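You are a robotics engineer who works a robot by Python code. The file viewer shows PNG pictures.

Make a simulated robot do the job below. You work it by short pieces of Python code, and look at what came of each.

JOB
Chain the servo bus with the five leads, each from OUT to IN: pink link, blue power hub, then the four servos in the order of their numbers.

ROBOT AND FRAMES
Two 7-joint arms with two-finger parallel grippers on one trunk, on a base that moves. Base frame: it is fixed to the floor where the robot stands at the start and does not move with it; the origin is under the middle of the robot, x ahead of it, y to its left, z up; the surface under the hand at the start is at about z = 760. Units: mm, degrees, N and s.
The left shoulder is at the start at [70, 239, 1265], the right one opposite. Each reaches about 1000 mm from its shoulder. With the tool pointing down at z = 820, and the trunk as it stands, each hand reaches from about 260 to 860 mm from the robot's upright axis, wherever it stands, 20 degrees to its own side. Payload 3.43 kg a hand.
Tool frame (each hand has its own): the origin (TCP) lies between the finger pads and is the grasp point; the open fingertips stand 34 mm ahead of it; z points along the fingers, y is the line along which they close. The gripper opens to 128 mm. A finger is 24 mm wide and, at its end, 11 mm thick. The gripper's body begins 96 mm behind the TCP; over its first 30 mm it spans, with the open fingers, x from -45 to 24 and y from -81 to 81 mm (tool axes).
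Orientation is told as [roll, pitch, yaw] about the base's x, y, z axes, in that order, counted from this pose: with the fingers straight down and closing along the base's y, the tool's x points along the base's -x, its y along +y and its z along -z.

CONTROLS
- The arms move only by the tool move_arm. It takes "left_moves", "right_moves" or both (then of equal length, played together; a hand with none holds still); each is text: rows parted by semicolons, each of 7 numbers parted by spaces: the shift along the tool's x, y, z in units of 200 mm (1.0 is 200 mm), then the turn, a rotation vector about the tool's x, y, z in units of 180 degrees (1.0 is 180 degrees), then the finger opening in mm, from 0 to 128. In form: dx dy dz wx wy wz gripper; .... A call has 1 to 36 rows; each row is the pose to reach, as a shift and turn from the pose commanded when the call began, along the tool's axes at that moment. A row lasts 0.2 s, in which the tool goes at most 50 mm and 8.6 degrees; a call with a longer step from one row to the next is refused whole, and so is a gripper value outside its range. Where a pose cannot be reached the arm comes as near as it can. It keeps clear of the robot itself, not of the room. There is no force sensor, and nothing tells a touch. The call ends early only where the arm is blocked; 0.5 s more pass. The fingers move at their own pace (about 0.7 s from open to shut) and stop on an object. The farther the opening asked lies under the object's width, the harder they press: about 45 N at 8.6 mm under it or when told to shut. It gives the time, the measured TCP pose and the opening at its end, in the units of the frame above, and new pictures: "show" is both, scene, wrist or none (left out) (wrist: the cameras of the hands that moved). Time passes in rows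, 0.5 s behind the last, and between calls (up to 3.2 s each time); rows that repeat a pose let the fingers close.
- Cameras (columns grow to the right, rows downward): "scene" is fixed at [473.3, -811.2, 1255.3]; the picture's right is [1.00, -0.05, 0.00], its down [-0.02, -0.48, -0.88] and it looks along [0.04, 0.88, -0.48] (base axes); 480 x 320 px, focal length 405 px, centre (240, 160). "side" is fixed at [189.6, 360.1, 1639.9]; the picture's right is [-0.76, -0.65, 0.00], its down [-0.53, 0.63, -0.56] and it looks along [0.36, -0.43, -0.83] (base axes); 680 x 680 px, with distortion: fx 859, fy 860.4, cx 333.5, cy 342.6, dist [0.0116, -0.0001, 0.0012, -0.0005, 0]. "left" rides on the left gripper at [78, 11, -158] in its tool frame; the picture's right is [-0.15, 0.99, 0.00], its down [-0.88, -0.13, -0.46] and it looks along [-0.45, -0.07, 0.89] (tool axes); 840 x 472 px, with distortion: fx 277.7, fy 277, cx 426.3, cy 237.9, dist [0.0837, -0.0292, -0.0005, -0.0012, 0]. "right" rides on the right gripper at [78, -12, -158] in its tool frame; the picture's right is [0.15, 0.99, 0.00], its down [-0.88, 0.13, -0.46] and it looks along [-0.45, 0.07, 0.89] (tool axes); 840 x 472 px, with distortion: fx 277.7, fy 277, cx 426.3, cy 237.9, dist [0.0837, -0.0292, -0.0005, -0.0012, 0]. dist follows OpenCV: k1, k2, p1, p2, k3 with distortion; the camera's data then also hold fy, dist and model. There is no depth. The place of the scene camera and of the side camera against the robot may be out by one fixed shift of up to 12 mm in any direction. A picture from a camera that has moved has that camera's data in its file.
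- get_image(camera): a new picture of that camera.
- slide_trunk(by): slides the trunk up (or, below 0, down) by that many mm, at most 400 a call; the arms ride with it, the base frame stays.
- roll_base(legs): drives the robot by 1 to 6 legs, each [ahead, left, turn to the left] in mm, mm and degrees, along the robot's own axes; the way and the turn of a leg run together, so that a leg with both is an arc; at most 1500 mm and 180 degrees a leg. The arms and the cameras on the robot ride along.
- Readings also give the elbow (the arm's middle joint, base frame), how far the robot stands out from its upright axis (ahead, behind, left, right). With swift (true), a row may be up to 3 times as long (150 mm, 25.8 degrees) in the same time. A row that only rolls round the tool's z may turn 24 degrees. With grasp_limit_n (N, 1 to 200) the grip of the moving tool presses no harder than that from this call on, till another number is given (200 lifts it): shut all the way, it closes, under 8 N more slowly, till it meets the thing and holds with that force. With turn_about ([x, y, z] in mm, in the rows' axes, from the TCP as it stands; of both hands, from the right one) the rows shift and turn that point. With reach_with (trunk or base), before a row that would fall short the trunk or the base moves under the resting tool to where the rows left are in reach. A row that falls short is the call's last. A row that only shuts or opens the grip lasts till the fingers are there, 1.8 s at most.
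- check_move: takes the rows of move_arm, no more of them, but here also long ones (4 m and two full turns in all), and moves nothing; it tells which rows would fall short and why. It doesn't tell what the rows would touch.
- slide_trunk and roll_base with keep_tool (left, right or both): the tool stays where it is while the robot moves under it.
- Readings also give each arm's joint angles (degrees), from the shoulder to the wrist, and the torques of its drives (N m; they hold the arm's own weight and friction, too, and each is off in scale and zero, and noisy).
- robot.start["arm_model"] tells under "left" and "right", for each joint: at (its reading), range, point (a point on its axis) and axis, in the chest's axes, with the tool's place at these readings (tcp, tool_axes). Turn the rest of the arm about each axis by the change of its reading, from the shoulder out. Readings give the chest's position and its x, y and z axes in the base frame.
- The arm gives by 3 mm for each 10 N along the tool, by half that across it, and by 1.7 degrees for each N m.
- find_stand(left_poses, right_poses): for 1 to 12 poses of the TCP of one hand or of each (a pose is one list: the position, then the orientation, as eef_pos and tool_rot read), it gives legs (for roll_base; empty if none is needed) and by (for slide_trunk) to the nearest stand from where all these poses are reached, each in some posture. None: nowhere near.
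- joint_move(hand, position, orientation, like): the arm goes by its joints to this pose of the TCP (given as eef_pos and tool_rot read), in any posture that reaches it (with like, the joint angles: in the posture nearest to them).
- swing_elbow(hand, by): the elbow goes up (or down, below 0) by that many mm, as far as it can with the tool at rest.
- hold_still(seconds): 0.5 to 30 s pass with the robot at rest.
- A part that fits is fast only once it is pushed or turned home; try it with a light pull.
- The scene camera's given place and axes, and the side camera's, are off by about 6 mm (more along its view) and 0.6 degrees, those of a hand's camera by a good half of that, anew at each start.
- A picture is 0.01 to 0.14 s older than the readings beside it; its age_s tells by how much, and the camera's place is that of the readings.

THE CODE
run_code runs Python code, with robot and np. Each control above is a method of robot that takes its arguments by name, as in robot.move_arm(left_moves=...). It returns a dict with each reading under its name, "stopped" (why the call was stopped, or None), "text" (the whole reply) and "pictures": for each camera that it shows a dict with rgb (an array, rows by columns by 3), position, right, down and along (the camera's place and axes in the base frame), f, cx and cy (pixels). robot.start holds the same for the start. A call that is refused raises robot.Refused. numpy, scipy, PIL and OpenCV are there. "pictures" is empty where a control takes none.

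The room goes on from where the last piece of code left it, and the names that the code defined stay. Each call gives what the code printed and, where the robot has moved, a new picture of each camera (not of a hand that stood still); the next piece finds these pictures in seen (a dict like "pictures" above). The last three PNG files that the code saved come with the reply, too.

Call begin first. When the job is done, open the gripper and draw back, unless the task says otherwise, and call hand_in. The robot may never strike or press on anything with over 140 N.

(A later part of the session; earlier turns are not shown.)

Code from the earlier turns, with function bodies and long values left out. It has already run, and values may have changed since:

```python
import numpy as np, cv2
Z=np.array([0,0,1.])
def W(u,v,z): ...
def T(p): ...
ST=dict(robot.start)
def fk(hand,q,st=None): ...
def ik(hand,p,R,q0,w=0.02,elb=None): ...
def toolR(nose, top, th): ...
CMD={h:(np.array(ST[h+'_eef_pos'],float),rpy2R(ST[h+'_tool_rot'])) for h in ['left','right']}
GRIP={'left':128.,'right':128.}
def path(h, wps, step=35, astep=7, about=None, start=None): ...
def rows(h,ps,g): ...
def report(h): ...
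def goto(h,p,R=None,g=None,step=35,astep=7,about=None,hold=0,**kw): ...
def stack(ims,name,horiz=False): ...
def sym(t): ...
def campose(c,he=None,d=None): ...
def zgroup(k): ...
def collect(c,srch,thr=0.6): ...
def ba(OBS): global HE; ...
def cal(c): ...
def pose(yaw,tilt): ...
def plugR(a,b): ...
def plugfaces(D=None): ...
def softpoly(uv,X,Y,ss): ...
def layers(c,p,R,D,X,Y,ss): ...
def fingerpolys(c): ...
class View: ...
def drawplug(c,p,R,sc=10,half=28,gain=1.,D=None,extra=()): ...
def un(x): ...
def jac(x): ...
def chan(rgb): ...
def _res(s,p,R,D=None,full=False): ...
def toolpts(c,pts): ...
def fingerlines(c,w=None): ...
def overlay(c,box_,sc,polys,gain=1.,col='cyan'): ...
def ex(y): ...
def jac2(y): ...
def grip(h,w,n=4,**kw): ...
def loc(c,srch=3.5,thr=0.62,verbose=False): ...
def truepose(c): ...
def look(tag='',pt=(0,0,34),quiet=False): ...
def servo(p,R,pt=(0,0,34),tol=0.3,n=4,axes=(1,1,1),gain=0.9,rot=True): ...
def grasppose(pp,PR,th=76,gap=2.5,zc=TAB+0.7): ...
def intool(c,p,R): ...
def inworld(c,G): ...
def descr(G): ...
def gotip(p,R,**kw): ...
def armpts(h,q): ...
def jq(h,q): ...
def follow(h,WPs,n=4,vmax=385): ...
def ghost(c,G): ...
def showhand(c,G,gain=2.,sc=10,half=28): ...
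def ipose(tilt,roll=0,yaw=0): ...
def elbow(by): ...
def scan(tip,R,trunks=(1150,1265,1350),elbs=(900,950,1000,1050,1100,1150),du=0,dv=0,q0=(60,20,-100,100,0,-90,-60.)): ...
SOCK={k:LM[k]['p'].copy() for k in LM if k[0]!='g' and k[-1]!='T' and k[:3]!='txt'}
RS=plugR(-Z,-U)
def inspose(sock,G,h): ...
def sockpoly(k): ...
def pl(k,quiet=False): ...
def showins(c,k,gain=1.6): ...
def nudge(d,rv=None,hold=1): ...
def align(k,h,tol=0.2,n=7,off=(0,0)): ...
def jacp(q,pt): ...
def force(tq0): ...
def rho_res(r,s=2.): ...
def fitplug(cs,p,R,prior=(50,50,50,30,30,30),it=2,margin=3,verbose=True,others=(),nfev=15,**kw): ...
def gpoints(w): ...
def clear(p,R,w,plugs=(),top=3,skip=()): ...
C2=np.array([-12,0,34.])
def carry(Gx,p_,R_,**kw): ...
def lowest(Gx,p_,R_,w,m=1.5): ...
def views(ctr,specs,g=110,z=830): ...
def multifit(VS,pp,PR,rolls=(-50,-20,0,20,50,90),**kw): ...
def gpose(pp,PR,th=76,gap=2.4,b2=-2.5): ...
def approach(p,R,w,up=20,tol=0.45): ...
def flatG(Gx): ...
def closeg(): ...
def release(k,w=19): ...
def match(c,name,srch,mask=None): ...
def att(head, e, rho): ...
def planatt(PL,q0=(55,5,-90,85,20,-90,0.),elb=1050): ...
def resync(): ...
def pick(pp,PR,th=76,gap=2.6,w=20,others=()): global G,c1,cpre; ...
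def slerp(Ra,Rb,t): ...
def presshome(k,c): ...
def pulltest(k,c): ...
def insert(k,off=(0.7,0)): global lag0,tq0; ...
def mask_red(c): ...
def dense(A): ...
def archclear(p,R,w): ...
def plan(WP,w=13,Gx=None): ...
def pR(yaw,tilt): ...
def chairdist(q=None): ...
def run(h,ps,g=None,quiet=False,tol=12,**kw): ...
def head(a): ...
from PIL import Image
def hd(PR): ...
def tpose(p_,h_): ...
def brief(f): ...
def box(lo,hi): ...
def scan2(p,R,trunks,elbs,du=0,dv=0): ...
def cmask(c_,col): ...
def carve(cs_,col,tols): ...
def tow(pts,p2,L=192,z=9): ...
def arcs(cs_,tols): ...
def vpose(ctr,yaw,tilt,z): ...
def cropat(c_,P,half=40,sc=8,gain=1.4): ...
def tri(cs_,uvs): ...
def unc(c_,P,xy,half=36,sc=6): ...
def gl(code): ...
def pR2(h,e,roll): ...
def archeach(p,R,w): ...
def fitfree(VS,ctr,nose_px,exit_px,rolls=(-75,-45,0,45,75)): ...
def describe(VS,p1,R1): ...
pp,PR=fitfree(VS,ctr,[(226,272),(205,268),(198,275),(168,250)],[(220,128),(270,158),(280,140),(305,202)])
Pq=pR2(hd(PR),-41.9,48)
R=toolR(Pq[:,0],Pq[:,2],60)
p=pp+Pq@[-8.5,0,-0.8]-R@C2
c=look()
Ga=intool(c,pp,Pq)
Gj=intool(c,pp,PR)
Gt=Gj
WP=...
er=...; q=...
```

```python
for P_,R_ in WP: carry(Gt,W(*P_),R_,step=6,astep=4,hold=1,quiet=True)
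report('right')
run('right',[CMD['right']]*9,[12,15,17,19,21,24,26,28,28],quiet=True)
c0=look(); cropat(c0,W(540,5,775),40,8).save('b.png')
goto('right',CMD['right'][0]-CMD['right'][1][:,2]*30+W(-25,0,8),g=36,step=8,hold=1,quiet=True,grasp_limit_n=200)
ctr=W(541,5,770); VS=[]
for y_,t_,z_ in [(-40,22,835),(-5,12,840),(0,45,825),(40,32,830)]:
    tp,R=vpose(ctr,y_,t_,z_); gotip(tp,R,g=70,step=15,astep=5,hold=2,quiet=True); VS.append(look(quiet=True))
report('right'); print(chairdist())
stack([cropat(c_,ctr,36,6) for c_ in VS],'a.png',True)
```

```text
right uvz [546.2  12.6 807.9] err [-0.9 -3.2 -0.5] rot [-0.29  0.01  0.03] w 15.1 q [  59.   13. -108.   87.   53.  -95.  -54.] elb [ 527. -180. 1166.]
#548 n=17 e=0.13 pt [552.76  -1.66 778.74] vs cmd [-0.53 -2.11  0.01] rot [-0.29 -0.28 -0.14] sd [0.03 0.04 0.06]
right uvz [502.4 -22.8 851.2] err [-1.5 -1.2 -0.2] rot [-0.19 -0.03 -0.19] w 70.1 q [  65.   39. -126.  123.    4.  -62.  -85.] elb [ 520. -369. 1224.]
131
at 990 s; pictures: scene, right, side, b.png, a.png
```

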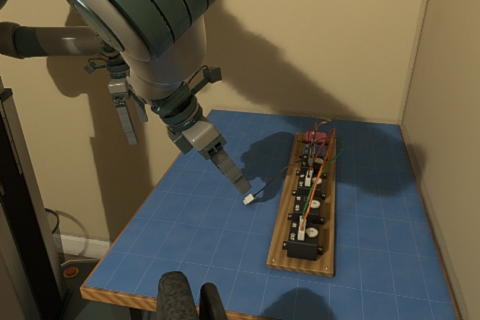

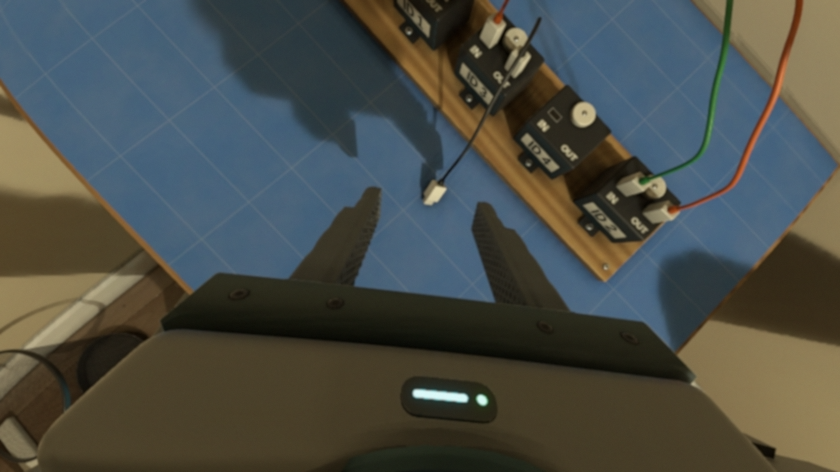

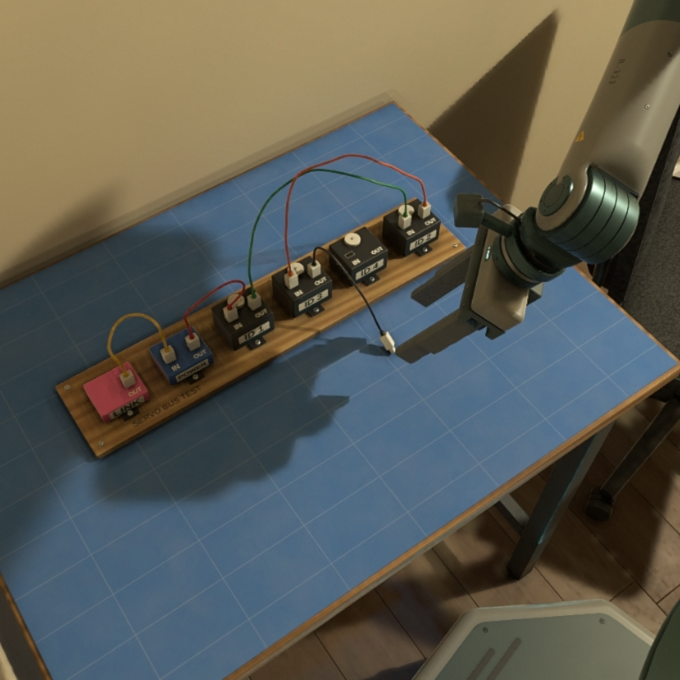

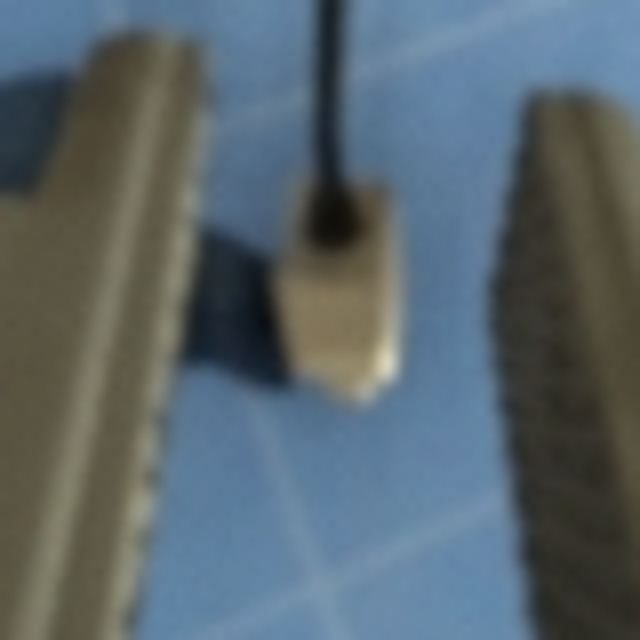

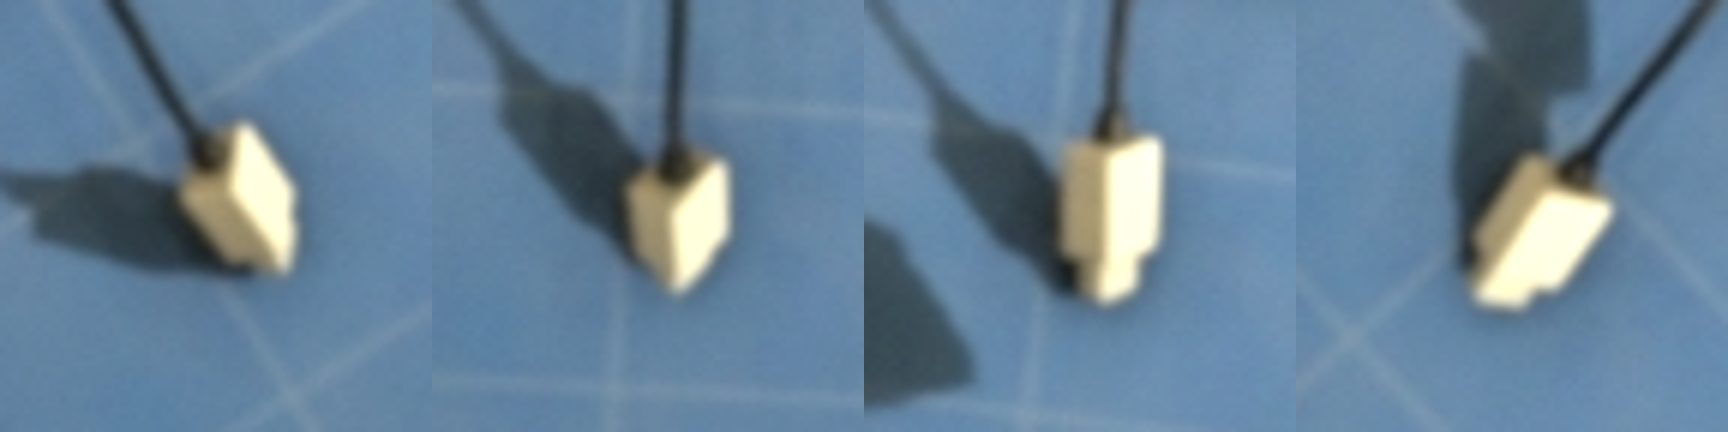

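```python
pp,PR=fitfree(VS,ctr,[(280,250),(250,268),(243,292),(203,298)],[(205,152),(245,165),(248,135),(280,175)])
for th in (55,65,76):
    for gap in (2.6,4,5.5):
        p,R=gpose(pp,PR,th,gap,-1.5); print(th,gap,clear(p,R,19,[(pp,PR)],3),archclear(p,R,19),T(R[:,2]).round(2))
```

```text
[np.float64(1.48), np.float64(1.48), np.float64(2.45), np.float64(2.48), np.float64(2.97)]
[536.76  -0.   767.99] heading -169.3 pitch -43.5 roll 43.1 lowest -0.9
55 2.6 [(-1.0, 'table'), (3.0, 'plug0'), (20.1, '2in')] 20.4 [-0.11  0.55 -0.83]
55 4 [(0.0, 'table'), (3.0, 'plug0'), (20.3, '2in')] 19.6 [-0.11  0.55 -0.83]
55 5.5 [(1.0, 'table'), (3.0, 'plug0'), (20.5, '2in')] 18.9 [-0.11  0.55 -0.83]
65 2.6 [(-1.0, 'table'), (3.0, 'plug0'), (30.4, 'board')] 39.8 [ 0.03  0.64 -0.77]
65 4 [(0.0, 'table'), (3.0, 'plug0'), (29.4, 'board')] 39.1 [ 0.03  0.64 -0.77]
65 5.5 [(1.0, 'table'), (3.0, 'plug0'), (28.3, 'board')] 38.3 [ 0.03  0.64 -0.77]
76 2.6 [(-1.0, 'table'), (3.0, 'plug0'), (30.9, 'board')] 56.0 [ 0.18  0.71 -0.68]
76 4 [(0.0, 'table'), (3.0, 'plug0'), (30.0, 'board')] 55.2 [ 0.18  0.71 -0.68]
76 5.5 [(1.0, 'table'), (3.0, 'plug0'), (29.0, 'board')] 54.2 [ 0.18  0.71 -0.68]
at 990 s; pictures: a.png
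```

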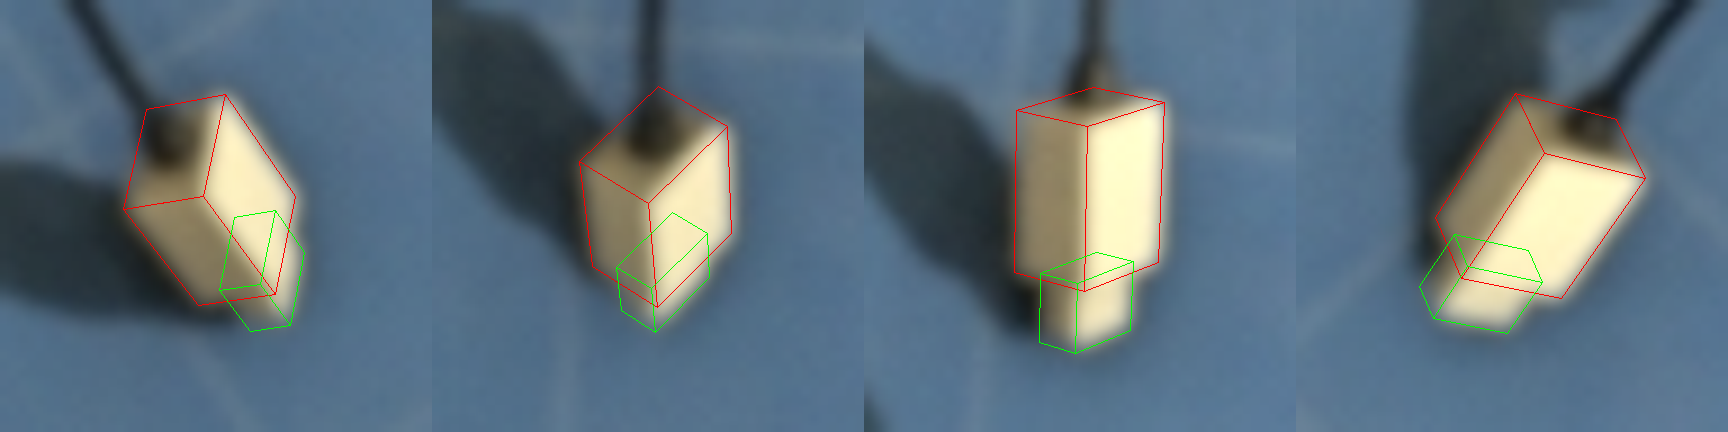

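```python
for th in (68,76):
    p,R=gpose(pp,PR,th,5.5,-0.8); print(th,clear(p,R,19,[(pp,PR)],3),archclear(p,R,19))
    scan2(p,R,(1390,),(1100,1130,1160,1190,1220,1250))
    ps=path('right',[(p-R[:,2]*50+Z*15,R),(p,R)],15,5,None)
    print(robot.check_move(right_moves=rows('right',ps,GRIP['right']))['text'])
```

```text
68 [(1.4, 'table'), (3.0, 'plug0'), (28.7, 'board')] 41.9
   1390 (369 -443 1100) j3 -62 j6 -35 gap 50 | (403 -445 1130) j3 -76 j6 -27 gap 44 | (435 -440 1160) j3 -90 j6 -20 gap 46 | (467 -428 1190) j3 -105 j6 -13 gap 57 | (498 -406 1220) j3 -120 j6 -6 gap 75 | (528 -373 1249) j3 -134 j6 -8 gap 97 |
every row is in reach
76 [(1.4, 'table'), (3.0, 'plug0'), (29.3, 'board')] 54.5
   1390 (353 -457 1100) j3 -64 j6 -24 gap 58 | (390 -458 1130) j3 -79 j6 -17 gap 46 | (427 -450 1160) j3 -95 j6 -11 gap 43 | (464 -433 1189) j3 -111 j6 -9 gap 50 | (499 -404 1219) j3 -126 j6 -15 gap 67 | (534 -359 1249) j3 -142 j6 -24 gap 90 |
every row is in reach
at 990 s; pictures: scene, side
```

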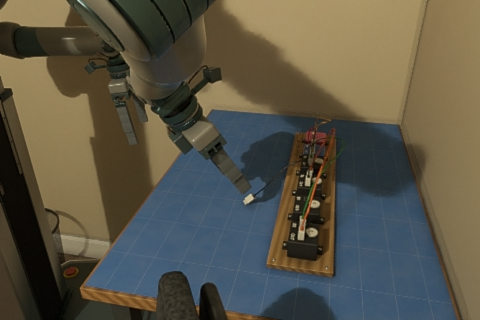

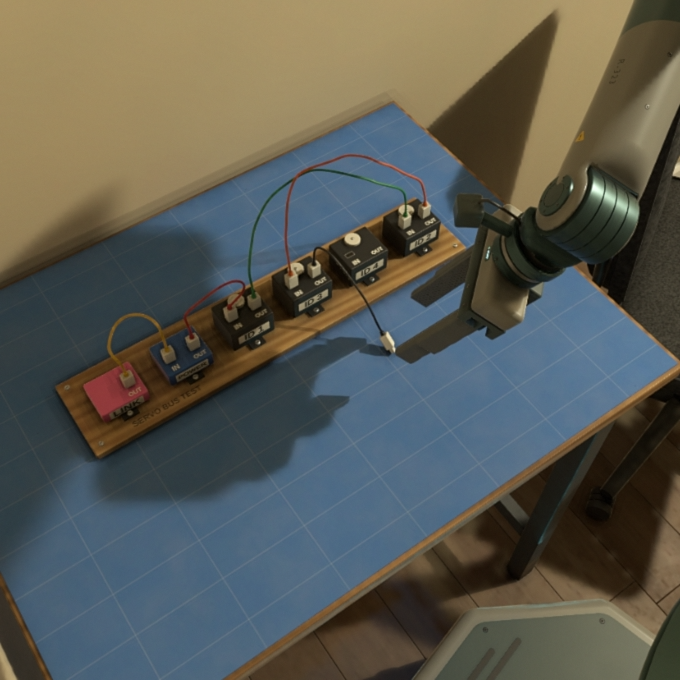

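```python
for rl in (43,38):
    Pq=pR2(hd(PR),-43.5,rl)
    p,R=gpose(pp,Pq,76,5.2,-0.8); print(rl,clear(p,R,19,[(pp,PR)],3))
    scan2(p,R,(1300,1345,1390,1430),(1160,1190,1220,1250,1280))
print(ST['chest position'])
```

```text
43 [(1.2, 'table'), (3.0, 'plug0'), (29.5, 'board')]
   1300 (477 -459 1160) j3 -114 j6 -15 gap 27 | (505 -435 1189) j3 -128 j6 -16 gap 43 | (532 -401 1219) j3 -141 j6 -21 gap 67 |
   1345 (455 -456 1160) j3 -105 j6 -13 gap 33 | (487 -435 1189) j3 -120 j6 -13 gap 46 | (519 -403 1219) j3 -134 j6 -18 gap 67 | (545 -363 1246) j3 -146 j6 -26 gap 87 |
   1390 (427 -450 1160) j3 -95 j6 -11 gap 43 | (464 -432 1189) j3 -111 j6 -9 gap 50 | (499 -404 1219) j3 -127 j6 -15 gap 67 | (534 -359 1249) j3 -142 j6 -24 gap 90 |
   1430 (398 -440 1160) j3 -84 j6 -11 gap 57 | (438 -427 1190) j3 -101 j6 -5 gap 58 | (477 -403 1219) j3 -118 j6 -11 gap 70 | (515 -362 1249) j3 -136 j6 -21 gap 89 |
38 [(2.2, 'table'), (2.6, 'plug0'), (30.0, 'board')]
   1300 (482 -452 1160) j3 -115 j6 -24 gap 38 | (509 -429 1189) j3 -128 j6 -24 gap 54 | (535 -396 1219) j3 -140 j6 -26 gap 77 |
   1345 (459 -451 1160) j3 -106 j6 -21 gap 44 | (491 -429 1189) j3 -120 j6 -21 gap 56 | (521 -398 1219) j3 -133 j6 -24 gap 77 | (550 -354 1249) j3 -146 j6 -29 gap 102 |
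   1390 (430 -446 1160) j3 -95 j6 -19 gap 53 | (466 -429 1189) j3 -111 j6 -18 gap 61 | (501 -400 1219) j3 -126 j6 -20 gap 77 | (535 -358 1249) j3 -141 j6 -27 gap 101 |
   1430 (399 -438 1160) j3 -85 j6 -17 gap 66 | (439 -425 1190) j3 -102 j6 -14 gap 68 | (478 -401 1219) j3 -118 j6 -16 gap 80 | (515 -361 1249) j3 -135 j6 -23 gap 100 | (540 -321 1270) j3 -146 j6 -30 gap 119 |
[36.1, -2.1, 1391.0]
at 990 s; pictures: none, as the robot has not moved
```

```python
Pq=pR2(hd(PR),-43.5,39); p,R=gpose(pp,Pq,76,4.8,-0.8); print(clear(p,R,19.5,[(pp,PR)],3))
resync()
goto('right',p-R[:,2]*40+Z*25,slerp(CMD['right'][1],R,0.5),g=24,step=12,astep=4,hold=1); print(chairdist())
if ST['right_elbow'][2]<1270: elbow(1280-ST['right_elbow'][2]); resync()
goto('right',p-R[:,2]*25+Z*20,R,g=19.5,step=10,astep=3,hold=1); print(chairdist())
```

```text
[(1.6, 'table'), (2.9, 'plug0'), (29.9, 'board')]
right uvz [532.7 -45.7 856.6] err [-0.8 -1.4  1.6] rot [-0.12 -0.1   0.48] w 24.5 q [  65.   49. -123.  118.    1.  -38.  -82.] elb [ 495. -434. 1246.]
111
chest axes: [[1.0, -0.0029, -0.0017], [0.0029, 1.0, 0.0005], [0.0017, -0.0005, 1.0]]
right uvz [531.3 -44.6 855.5] err [-2.2 -0.4  0.5] rot [-0.12 -0.1   0.38] w 24.5 q [  74.   44. -136.  118.   -8.  -38.  -66.] elb [ 526. -399. 1279.]
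right uvz [537.  -36.5 839.5] err [ 0.2 -2.2  0.2] rot [ 0.15  0.28 -0.03] w 19.2 q [  63.   50. -122.  110.  -16.  -20.  -60.] elb [ 487. -440. 1238.]
78
at 994 s; pictures: scene, right, side
```

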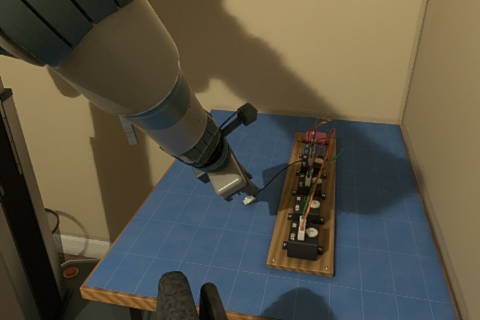

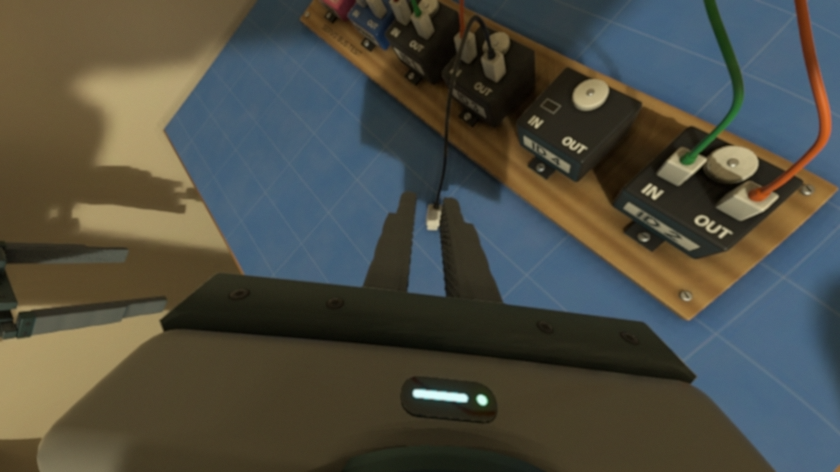

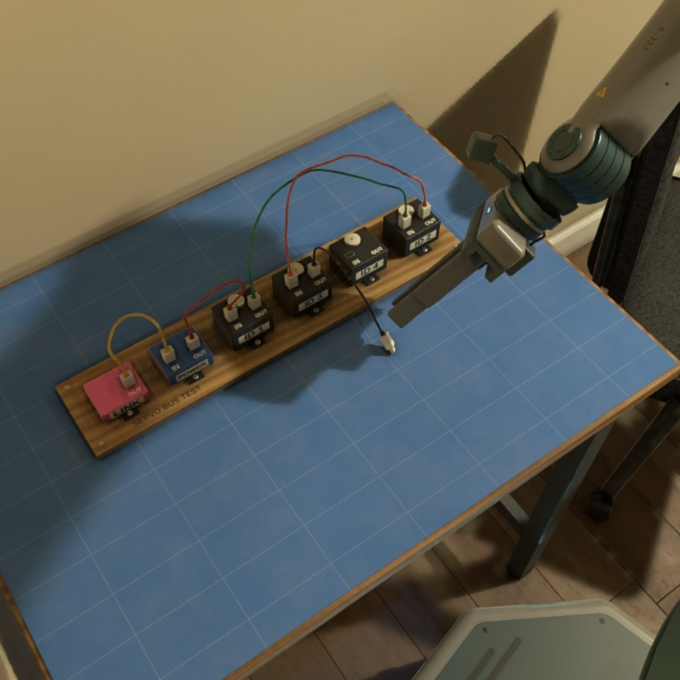

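```python
d=-R[:,2]
goto('right',p+d*22,R,step=8,hold=1); 
if ST['right_elbow'][2]<1245: elbow(1252-ST['right_elbow'][2]); resync()
c=servo(p+d*20,R,tol=0.6,gain=0.7,n=3); cpre0=c
goto('right',CMD['right'][0]-d*17.5,step=6,hold=1); print(chairdist())
cpre=servo(p,R,tol=0.45,gain=0.7,n=5); report('right')
descr(intool(cpre,pp,PR))
stack([drawplug(cpre0,pp,PR,10,28,1.5),drawplug(cpre,pp,PR,10,28,1.5,extra=fingerlines(cpre))],'a.png',True)
```

```text
right uvz [537.3 -32.9 817.5] err [-0.2 -0.6  0.3] rot [ 0.15  0.28 -0.03] w 19.2 q [  59.   48. -120.  106.  -18.  -18.  -60.] elb [ 481. -434. 1222.]
   chair gap 67
chest axes: [[1.0, -0.0028, -0.0015], [0.0028, 1.0, 0.0008], [0.0015, -0.0008, 1.0]]
right uvz [537.1 -32.6 817.7] err [-0.4 -0.2  0.5] rot [ 0.11  0.16 -0.18] w 19.2 q [  68.   44. -135.  106.  -36.  -23.  -35.] elb [ 514. -402. 1247.]
  servo #556 n=22 err [ 0.24  0.97 -2.28] rot [-0.06 -0.17  0.08]
  servo #557 n=23 err [-0.7   1.06 -0.29] rot [-0.01 -0.27  0.17]
  servo #558 n=22 err [0.35 0.49 0.62] rot [ 0.02 -0.22  0.09]
  servo #559 n=22 err [ 0.8   0.1  -0.02] rot [ 0.02 -0.27  0.15]
right uvz [541.3 -19.6 803.9] err [-0.2 -1.1 -0.3] rot [-0.04  0.27 -0.1 ] w 19.2 q [  64.   43. -130.  103.  -33.  -21.  -38.] elb [ 510. -395. 1230.]
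80
  servo #560 n=23 err [ 0.78  1.74 -2.17] rot [-0.03 -0.27  0.07]
  servo #561 n=23 err [ 0.09  0.2  -0.27] rot [-0.05 -0.27  0.05]
right uvz [541.7 -18.5 801.4] err [-0.4 -1.2 -1.3] rot [-0.04  0.27 -0.1 ] w 19.2 q [  64.   42. -130.  103.  -33.  -21.  -38.] elb [ 512. -398. 1228.]
in hand: pos [-16.86   0.1   34.77] th 75.84 a_y 0.26 b_y 4.09 C2(a,w,b) [-4.9  -0.05 -0.45] C1 [-28.17   0.48  -6.3 ]
at 1000 s; pictures: scene, right, side, a.png
```

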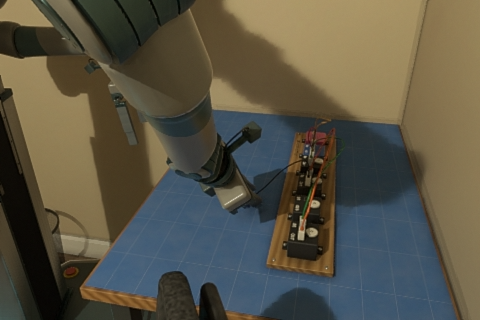

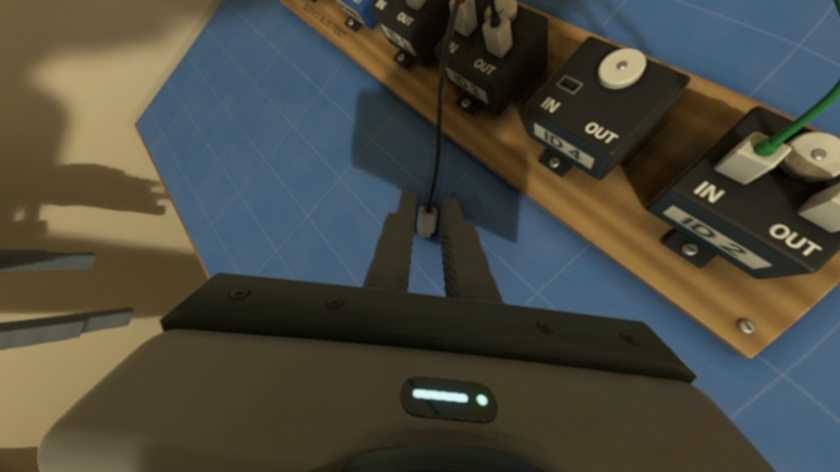

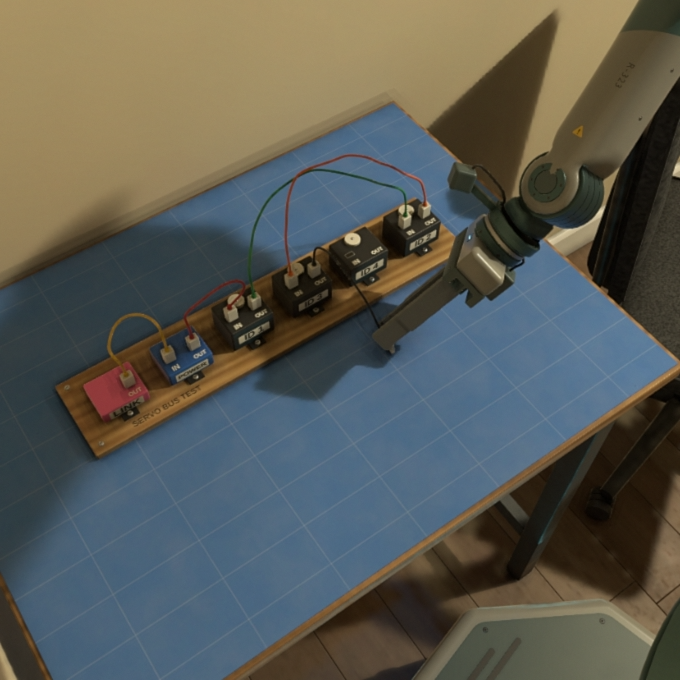

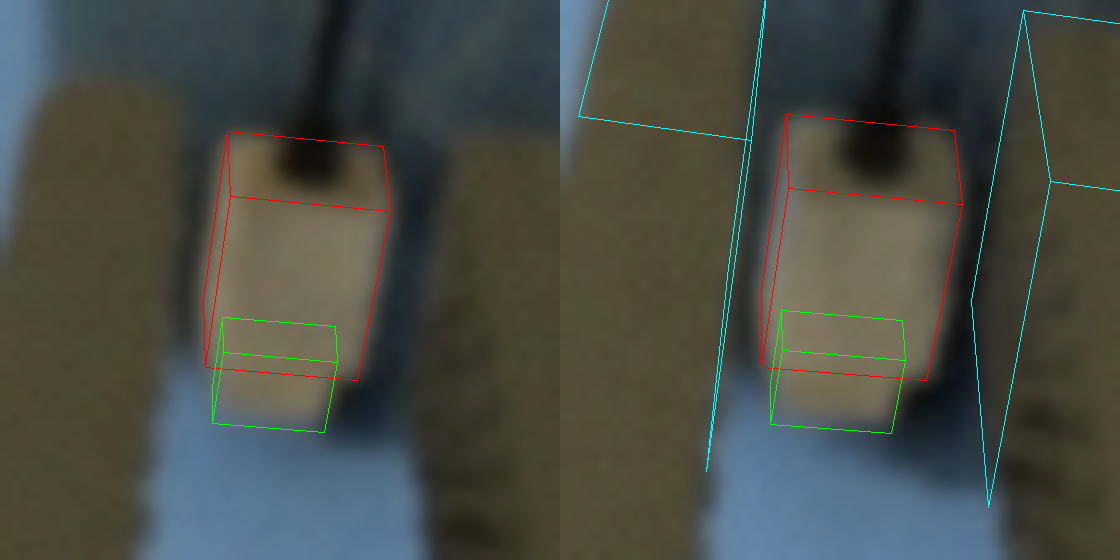

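```python
pp2,PR2=fitplug(VS+[cpre0,cpre],pp,PR); descr(intool(cpre,pp2,PR2))
run('right',[CMD['right']]*8,[16,13,8,0,0,0,0,0],grasp_limit_n=12); ca=look()
run('right',[CMD['right']]*6,[0]*6,grasp_limit_n=200); c1=look()
G=flatG(intool(c1,pp2,PR2)); descr(G)
stack([showhand(ca,G,1.8),showhand(c1,G,1.8)],'a.png',True)
```

```text
plug [536.78   0.1  767.93] a [-0.71 -0.13 -0.69] b [-0.36 -0.78  0.51] rms 1.80 sd [0.05 0.04 0.06 0.26 0.22 0.19]
in hand: pos [-16.84   0.07  34.88] th 75.55 a_y 0.04 b_y 5.37 C2(a,w,b) [-4.91 -0.03 -0.36] C1 [-28.15   0.55  -6.33]
right uvz [541.5 -18.8 801.7] err [-0.6 -1.4 -1. ] rot [ 0.04  0.3  -0.04] w 12.3 q [  64.   42. -130.  103.  -34.  -21.  -38.] elb [ 510. -394. 1228.]
#562 n=24 e=0.21 pt [549.77   4.42 777.83] vs cmd [ 0.11 -0.83 -0.61] rot [0.11 0.24 0.02] sd [0.04 0.04 0.06]
right uvz [542.  -18.7 801.8] err [-0.1 -1.4 -0.9] rot [0.2  0.36 0.06] w 11.8 q [  64.   43. -130.  103.  -34.  -21.  -38.] elb [ 508. -396. 1232.]
#563 n=23 e=0.20 pt [550.24   4.5  777.88] vs cmd [ 0.58 -0.74 -0.56] rot [0.15 0.31 0.02] sd [0.04 0.04 0.06]
in hand: pos [-17.26   0.    35.22] th 75.49 a_y 0.00 b_y 0.00 C2(a,w,b) [-5.4   0.   -0.13] C1 [-28.63   0.    -6.15]
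at 1003 s; pictures: scene, right, side, a.png
```

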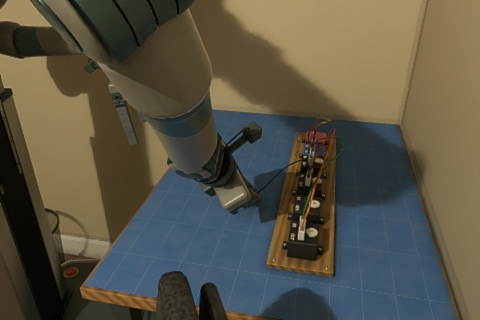

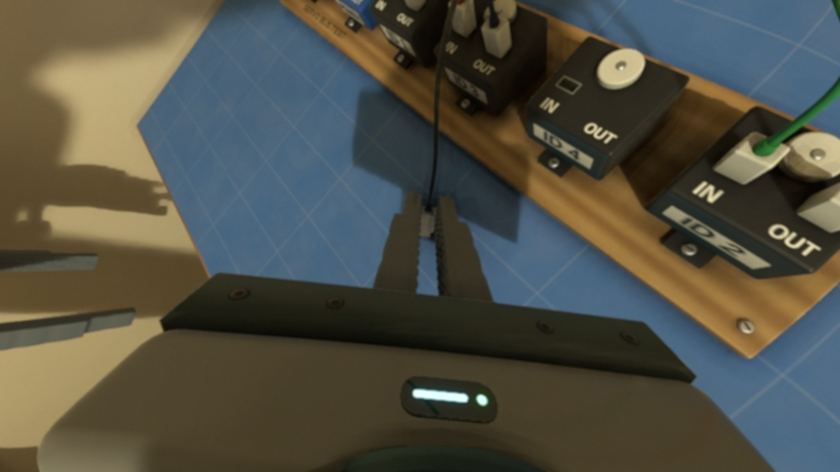

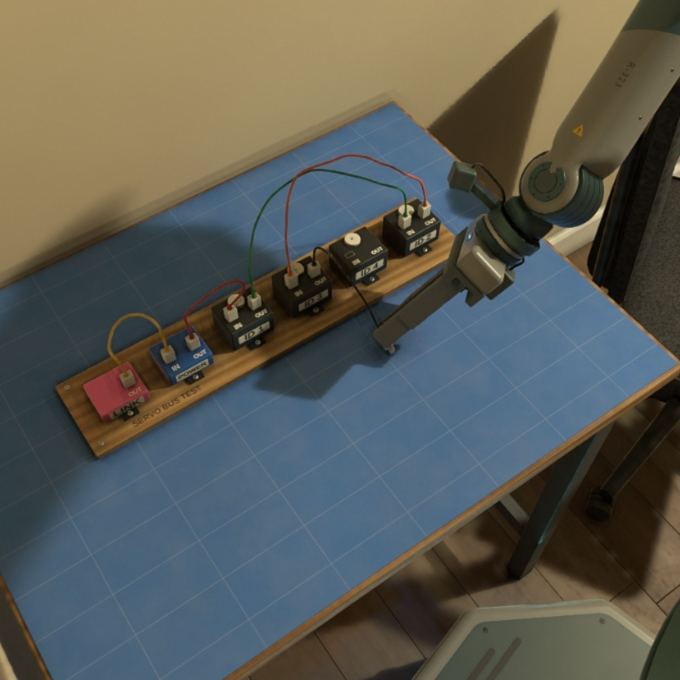

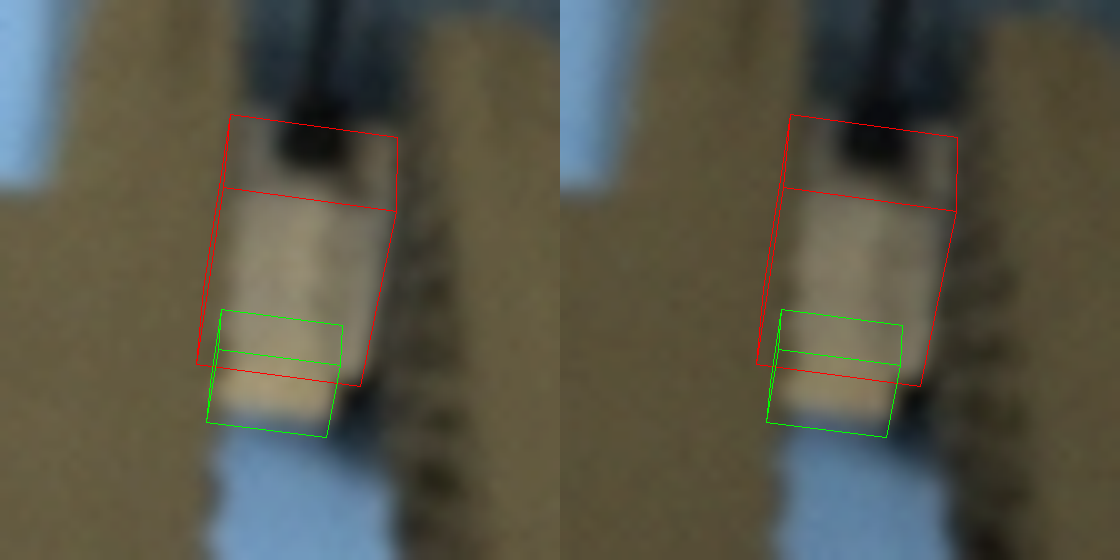

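```python
G=flatG(intool(ca,pp2,PR2)); descr(G)
WP=[((539,0,782),pR2(-172,-46,30)),((560,-6,812),pR2(-178,-56,8)),((610,-18,838),pR2(-180,-74,0)),((656.3,-23.7,829),RS)]
plan(WP)
for P_,R_ in WP:
    carry(G,W(*P_),R_,step=10,astep=4,hold=1); print('chair',chairdist())
c=look(); showhand(c,G,2).save('a.png')
```

```text
in hand: pos [-16.84   0.    35.34] th 75.51 a_y 0.00 b_y 0.00 C2(a,w,b) [-5.02  0.    0.08] C1 [-28.26   0.    -5.92]
(539, 0, 782) (12.0, 'table') arch 77.3
(560, -6, 812) (26.9, 'table') arch 92.2
(610, -18, 838) (44.0, '4') arch 71.0
(656.3, -23.7, 829) (22.0, '4horn') arch 44.3
right uvz [540.1 -14.4 818. ] err [ 0.2  0.6 -0.1] rot [-0.08  0.28 -0.17] w 11.8 q [  67.   40. -133.  111.  -15.  -40.  -50.] elb [ 522. -374. 1235.]
chair 111
right uvz [549.7 -12.  848. ] err [ 0.1 -1.4 -1.5] rot [ 0.12 -0.37 -0.27] w 11.8 q [  60.   31. -122.  117.    0.  -82.  -56.] elb [ 520. -320. 1186.]
chair 103
right uvz [586.9 -19.4 869.7] err [-1.2 -1.4 -0.7] rot [ 0.05 -0.09  0.  ] w 11.8 q [  56.   26. -121.  111.  -10. -100.  -53.] elb [ 512. -285. 1155.]
chair 95
right uvz [626.7 -25.5 853.2] err [ 0.4 -1.8 -0.9] rot [-0.2   0.01 -0.16] w 11.8 q [  49.   24. -120.   96.  -26. -101.  -52.] elb [ 483. -284. 1118.]
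chair 74
#564 n=10 e=0.08 pt [660.03 -25.13 844.43] vs cmd [ 0.81 -1.43 -1.21] rot [-0.17  0.1  -0.3 ] sd [0.1  0.08 0.08]
at 1011 s; pictures: scene, right, side, a.png
```

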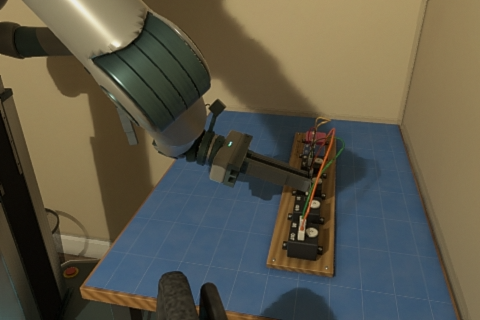

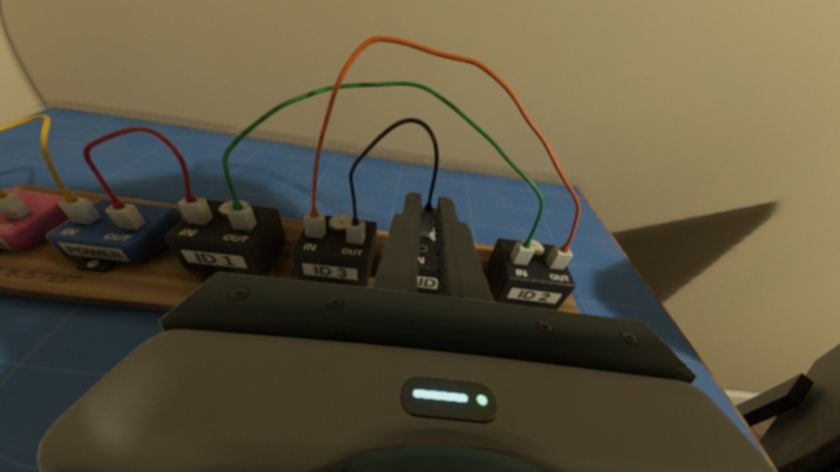

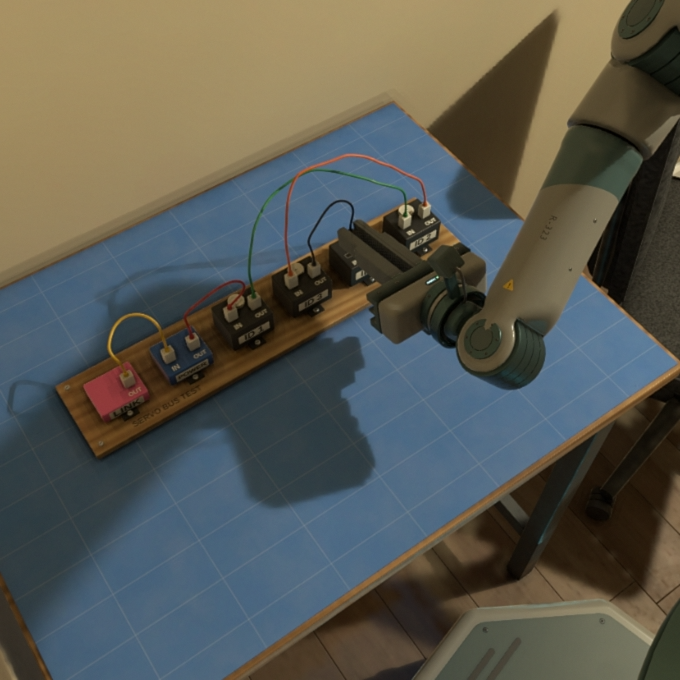

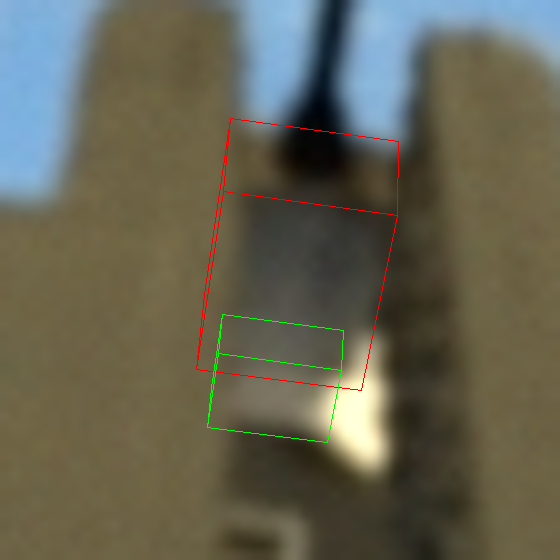

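```python
elbow(15); resync()
ok=insert('4in',(0.5,0)); print(ok, chairdist())
```

```text
chest axes: [[1.0, -0.0028, -0.0018], [0.0028, 1.0, -0.0001], [0.0018, 0.0001, 1.0]]
right uvz [626.7 -25.1 853.5] err [ 0.4 -1.4 -0.6] rot [-0.2   0.01 -0.16] w 11.8 q [  53.   23. -125.   96.  -22. -103.  -48.] elb [ 495. -265. 1131.]
right uvz [626.  -24.7 843.2] err [-0.8 -1.  -2. ] rot [ 0.3  -0.19  0.18] w 11.8 q [  50.   24. -122.   95.  -26. -101.  -49.] elb [ 487. -271. 1116.]
 #566 n=10 nose du,dv -0.10 -0.31  shoulder h 13.88 rot [ 0.31 -0.13  0.11] lag [-0.62 -0.35 -0.12] tq [21.0, 2.84, 6.55, 4.79, -0.64, -0.2, 0.52] 11.8
 #567 n=10 nose du,dv  1.13  0.08  shoulder h 12.12 rot [ 0.4  -0.14  0.05] lag [ 0.25 -0.16  0.98] tq [21.25, 3.04, 7.03, 4.6, -0.56, -0.17, 0.39] 11.8
 #568 n=11 nose du,dv  1.18 -0.30  shoulder h 10.30 rot [ 0.34 -0.11  0.08] lag [ 0.68 -0.48  0.62] tq [21.42, 3.05, 6.18, 4.09, -0.63, -0.21, 0.32] 11.8
 #569 n=11 nose du,dv -0.31  0.37  shoulder h 10.16 rot [ 0.37 -0.15  0.11] lag [-0.41  0.    0.48] tq [21.66, 2.92, 5.27, 4.18, -0.61, -0.27, 0.43] 11.8
 #570 n=12 nose du,dv  0.42  0.16  shoulder h 10.03 rot [ 0.33 -0.14  0.09] lag [-0.16  0.02  0.26] tq [21.71, 3.04, 6.83, 3.43, -0.54, -0.22, 0.34] 11.8
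  #573 n=9 du -0.14 dv  0.08 h  7.22 lag  0.6 Fz   1.0 w 11.8
  #574 n=11 du -0.27 dv  0.16 h  6.74 lag  1.3 Fz   0.9 w 11.5
  #575 n=10 du -0.20 dv  0.52 h  6.06 lag  1.8 Fz   3.7 w 11.5
  #576 n=11 du -0.19 dv  0.48 h  5.00 lag  2.0 Fz   6.4 w 11.5
  #577 n=8 du -0.23 dv  0.48 h  4.56 lag  2.7 Fz   6.3 w 11.5
  #578 n=8 du -0.16 dv  0.43 h  3.91 lag  3.3 Fz   7.7 w 11.5
  #579 n=10 du -0.23 dv  0.42 h  1.72 lag  2.3 Fz   6.9 w 11.5
  #580 n=9 du -0.24 dv  0.45 h  0.37 lag  2.1 Fz   6.8 w 11.5
  #581 n=8 du -0.25 dv  0.43 h  0.28 lag  3.3 Fz   7.4 w 11.5
  #582 n=8 du -0.26 dv  0.40 h  0.23 lag  4.4 Fz  11.0 w 11.5
  #583 n=9 du -0.20 dv  0.42 h  0.09 lag  5.5 Fz  13.7 w 11.5
  #584 n=8 du -0.19 dv  0.46 h  0.06 lag  6.6 Fz  15.5 w 11.5
  pull: h 0.24 (was 0.06) Fz -3.3
  press again: h 0.25 Fz 10.4
  rest: h 0.19 Fz 1.9
True 73
at 1026 s; pictures: scene, right, side, a.png
```

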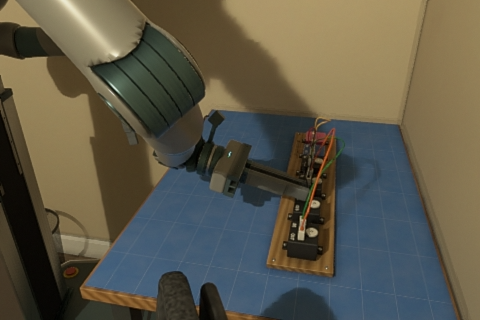

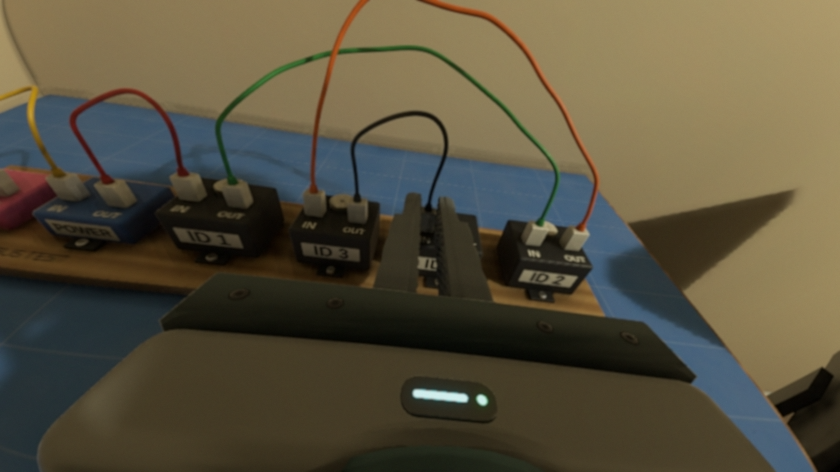

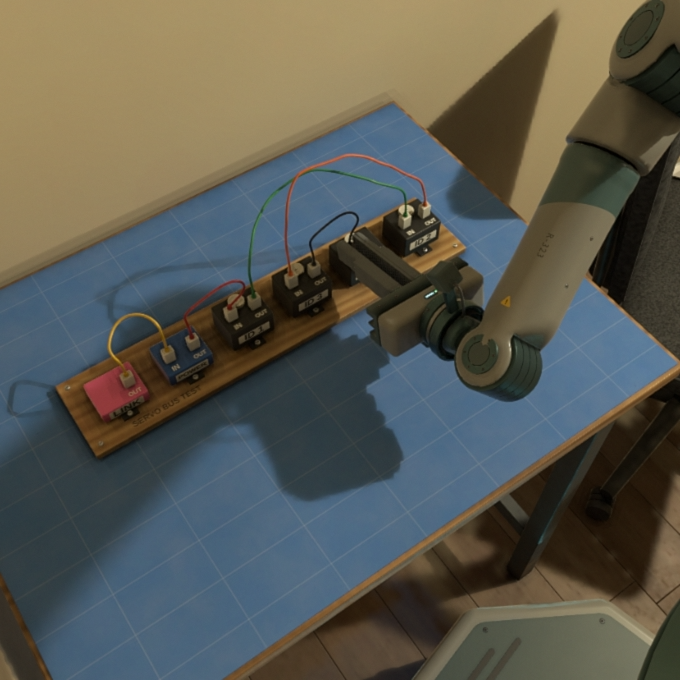

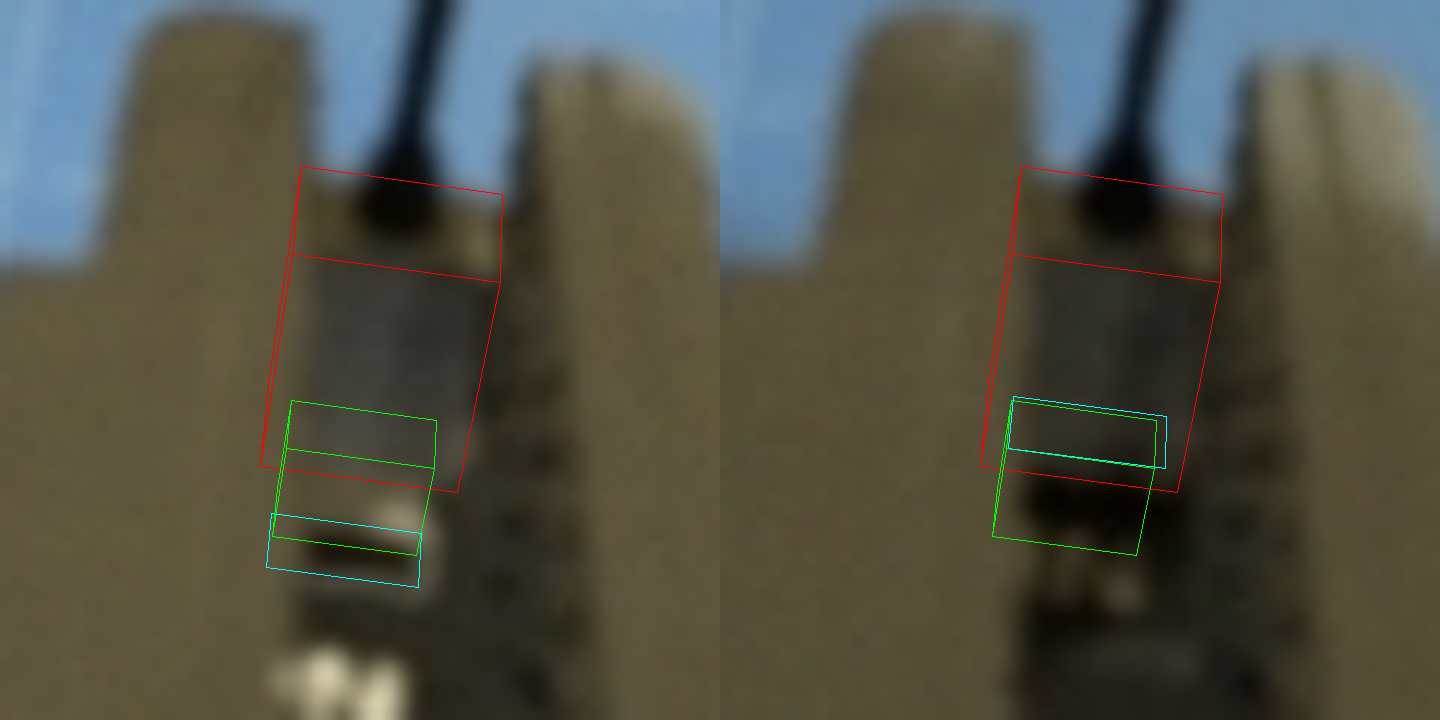

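```python
c=release('4in',19)
Rv=pose(6,66)
gotip(W(592,-24,835),Rv,g=30,step=10,astep=4,hold=1,quiet=True)
INS={}
for v_,ks in [(-110,['2in','2out']),(0,['4in','3out']),(75,['3in','1out']),(165,['1in','Pout']),(245,['Pin','Lout'])]:
    if v_<-50: 
        gotip(W(590,-65,838),Rv,g=100,step=12,hold=1,quiet=True)
        if chairdist()<80: elbow(25); resync()
    gotip(W(590,v_,835),Rv if v_<100 else pose(15,62),g=100,step=15,astep=4,hold=2); c=look(quiet=True); print(c['n'],chairdist())
    for k in ks: INS[k]=c
    if ST['right_joint angles'][5]<-108: print('j6',ST['right_joint angles'][5])
order=['Lout','Pin','Pout','1in','1out','2in','2out','3in','3out','4in']
ims=[drawplug(INS[k],W(*SOCK[k]),RS,7,26,1.4) for k in order]
stack([stack(ims[:5],'x.png',True) or Image.open('x.png').copy(), stack(ims[5:],'y.png',True) or Image.open('y.png').copy()],'a.png',False)
```

```text
right uvz [598.2 -24.5 839.3] err [-1.5 -0.8 -0.6] rot [ 0.22 -0.09  0.09] w 18.6 q [  45.   25. -117.   96.  -30. -102.  -53.] elb [ 463. -285. 1096.]
   chair gap 63
#590 n=10 e=0.10 pt [631.32 -23.98 831.15] vs cmd [-1.35 -0.32 -0.26] rot [ 0.24 -0.06  0.01] sd [0.11 0.09 0.11]
chest axes: [[1.0, -0.0029, -0.0014], [0.0029, 1.0, 0.0002], [0.0014, -0.0002, 1.0]]
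right uvz [557.6 -69.1 851.2] err [-1.5 -0.9 -0.6] rot [0.08 0.01 0.3 ] w 100.0 q [  55.   29. -134.  111.  -23. -102.  -46.] elb [ 504. -310. 1152.]
right uvz [ 558.7 -113.6  849.8] err [-0.4 -0.4  1. ] rot [ 0.1   0.21 -0.31] w 100.0 q [  49.   38. -126.  113.  -31.  -97.  -52.] elb [ 472. -375. 1146.]
   chair gap 61
15 61
right uvz [558.2  -1.7 849.4] err [-0.9  1.6  0.6] rot [ 0.02  0.2  -0.29] w 100.0 q [  46.   26. -117.  107.  -26.  -99.  -60.] elb [ 470. -296. 1103.]
   chair gap 59
18 59
right uvz [558.5  73.8 848.6] err [-0.6  2.  -0.2] rot [ 0.02  0.2  -0.29] w 100.0 q [  46.   17. -114.  100.  -22. -100.  -62.] elb [ 464. -229. 1088.]
18 102
right uvz [561.5 157.4 851.1] err [0.5 0.2 0.1] rot [ 0.07 -0.08 -0.4 ] w 100.0 q [  48.   12. -112.   96.  -17.  -90.  -67.] elb [ 474. -183. 1098.]
15 146
right uvz [559.7 238.3 852.2] err [-1.3  1.1  1.2] rot [ 0.09  0.02 -0.51] w 100.0 q [  48.    2. -110.   85.  -14.  -88.  -69.] elb [ 461. -113. 1098.]
16 215
at 1043 s; pictures: scene, right, side, x.png, y.png, a.png
```

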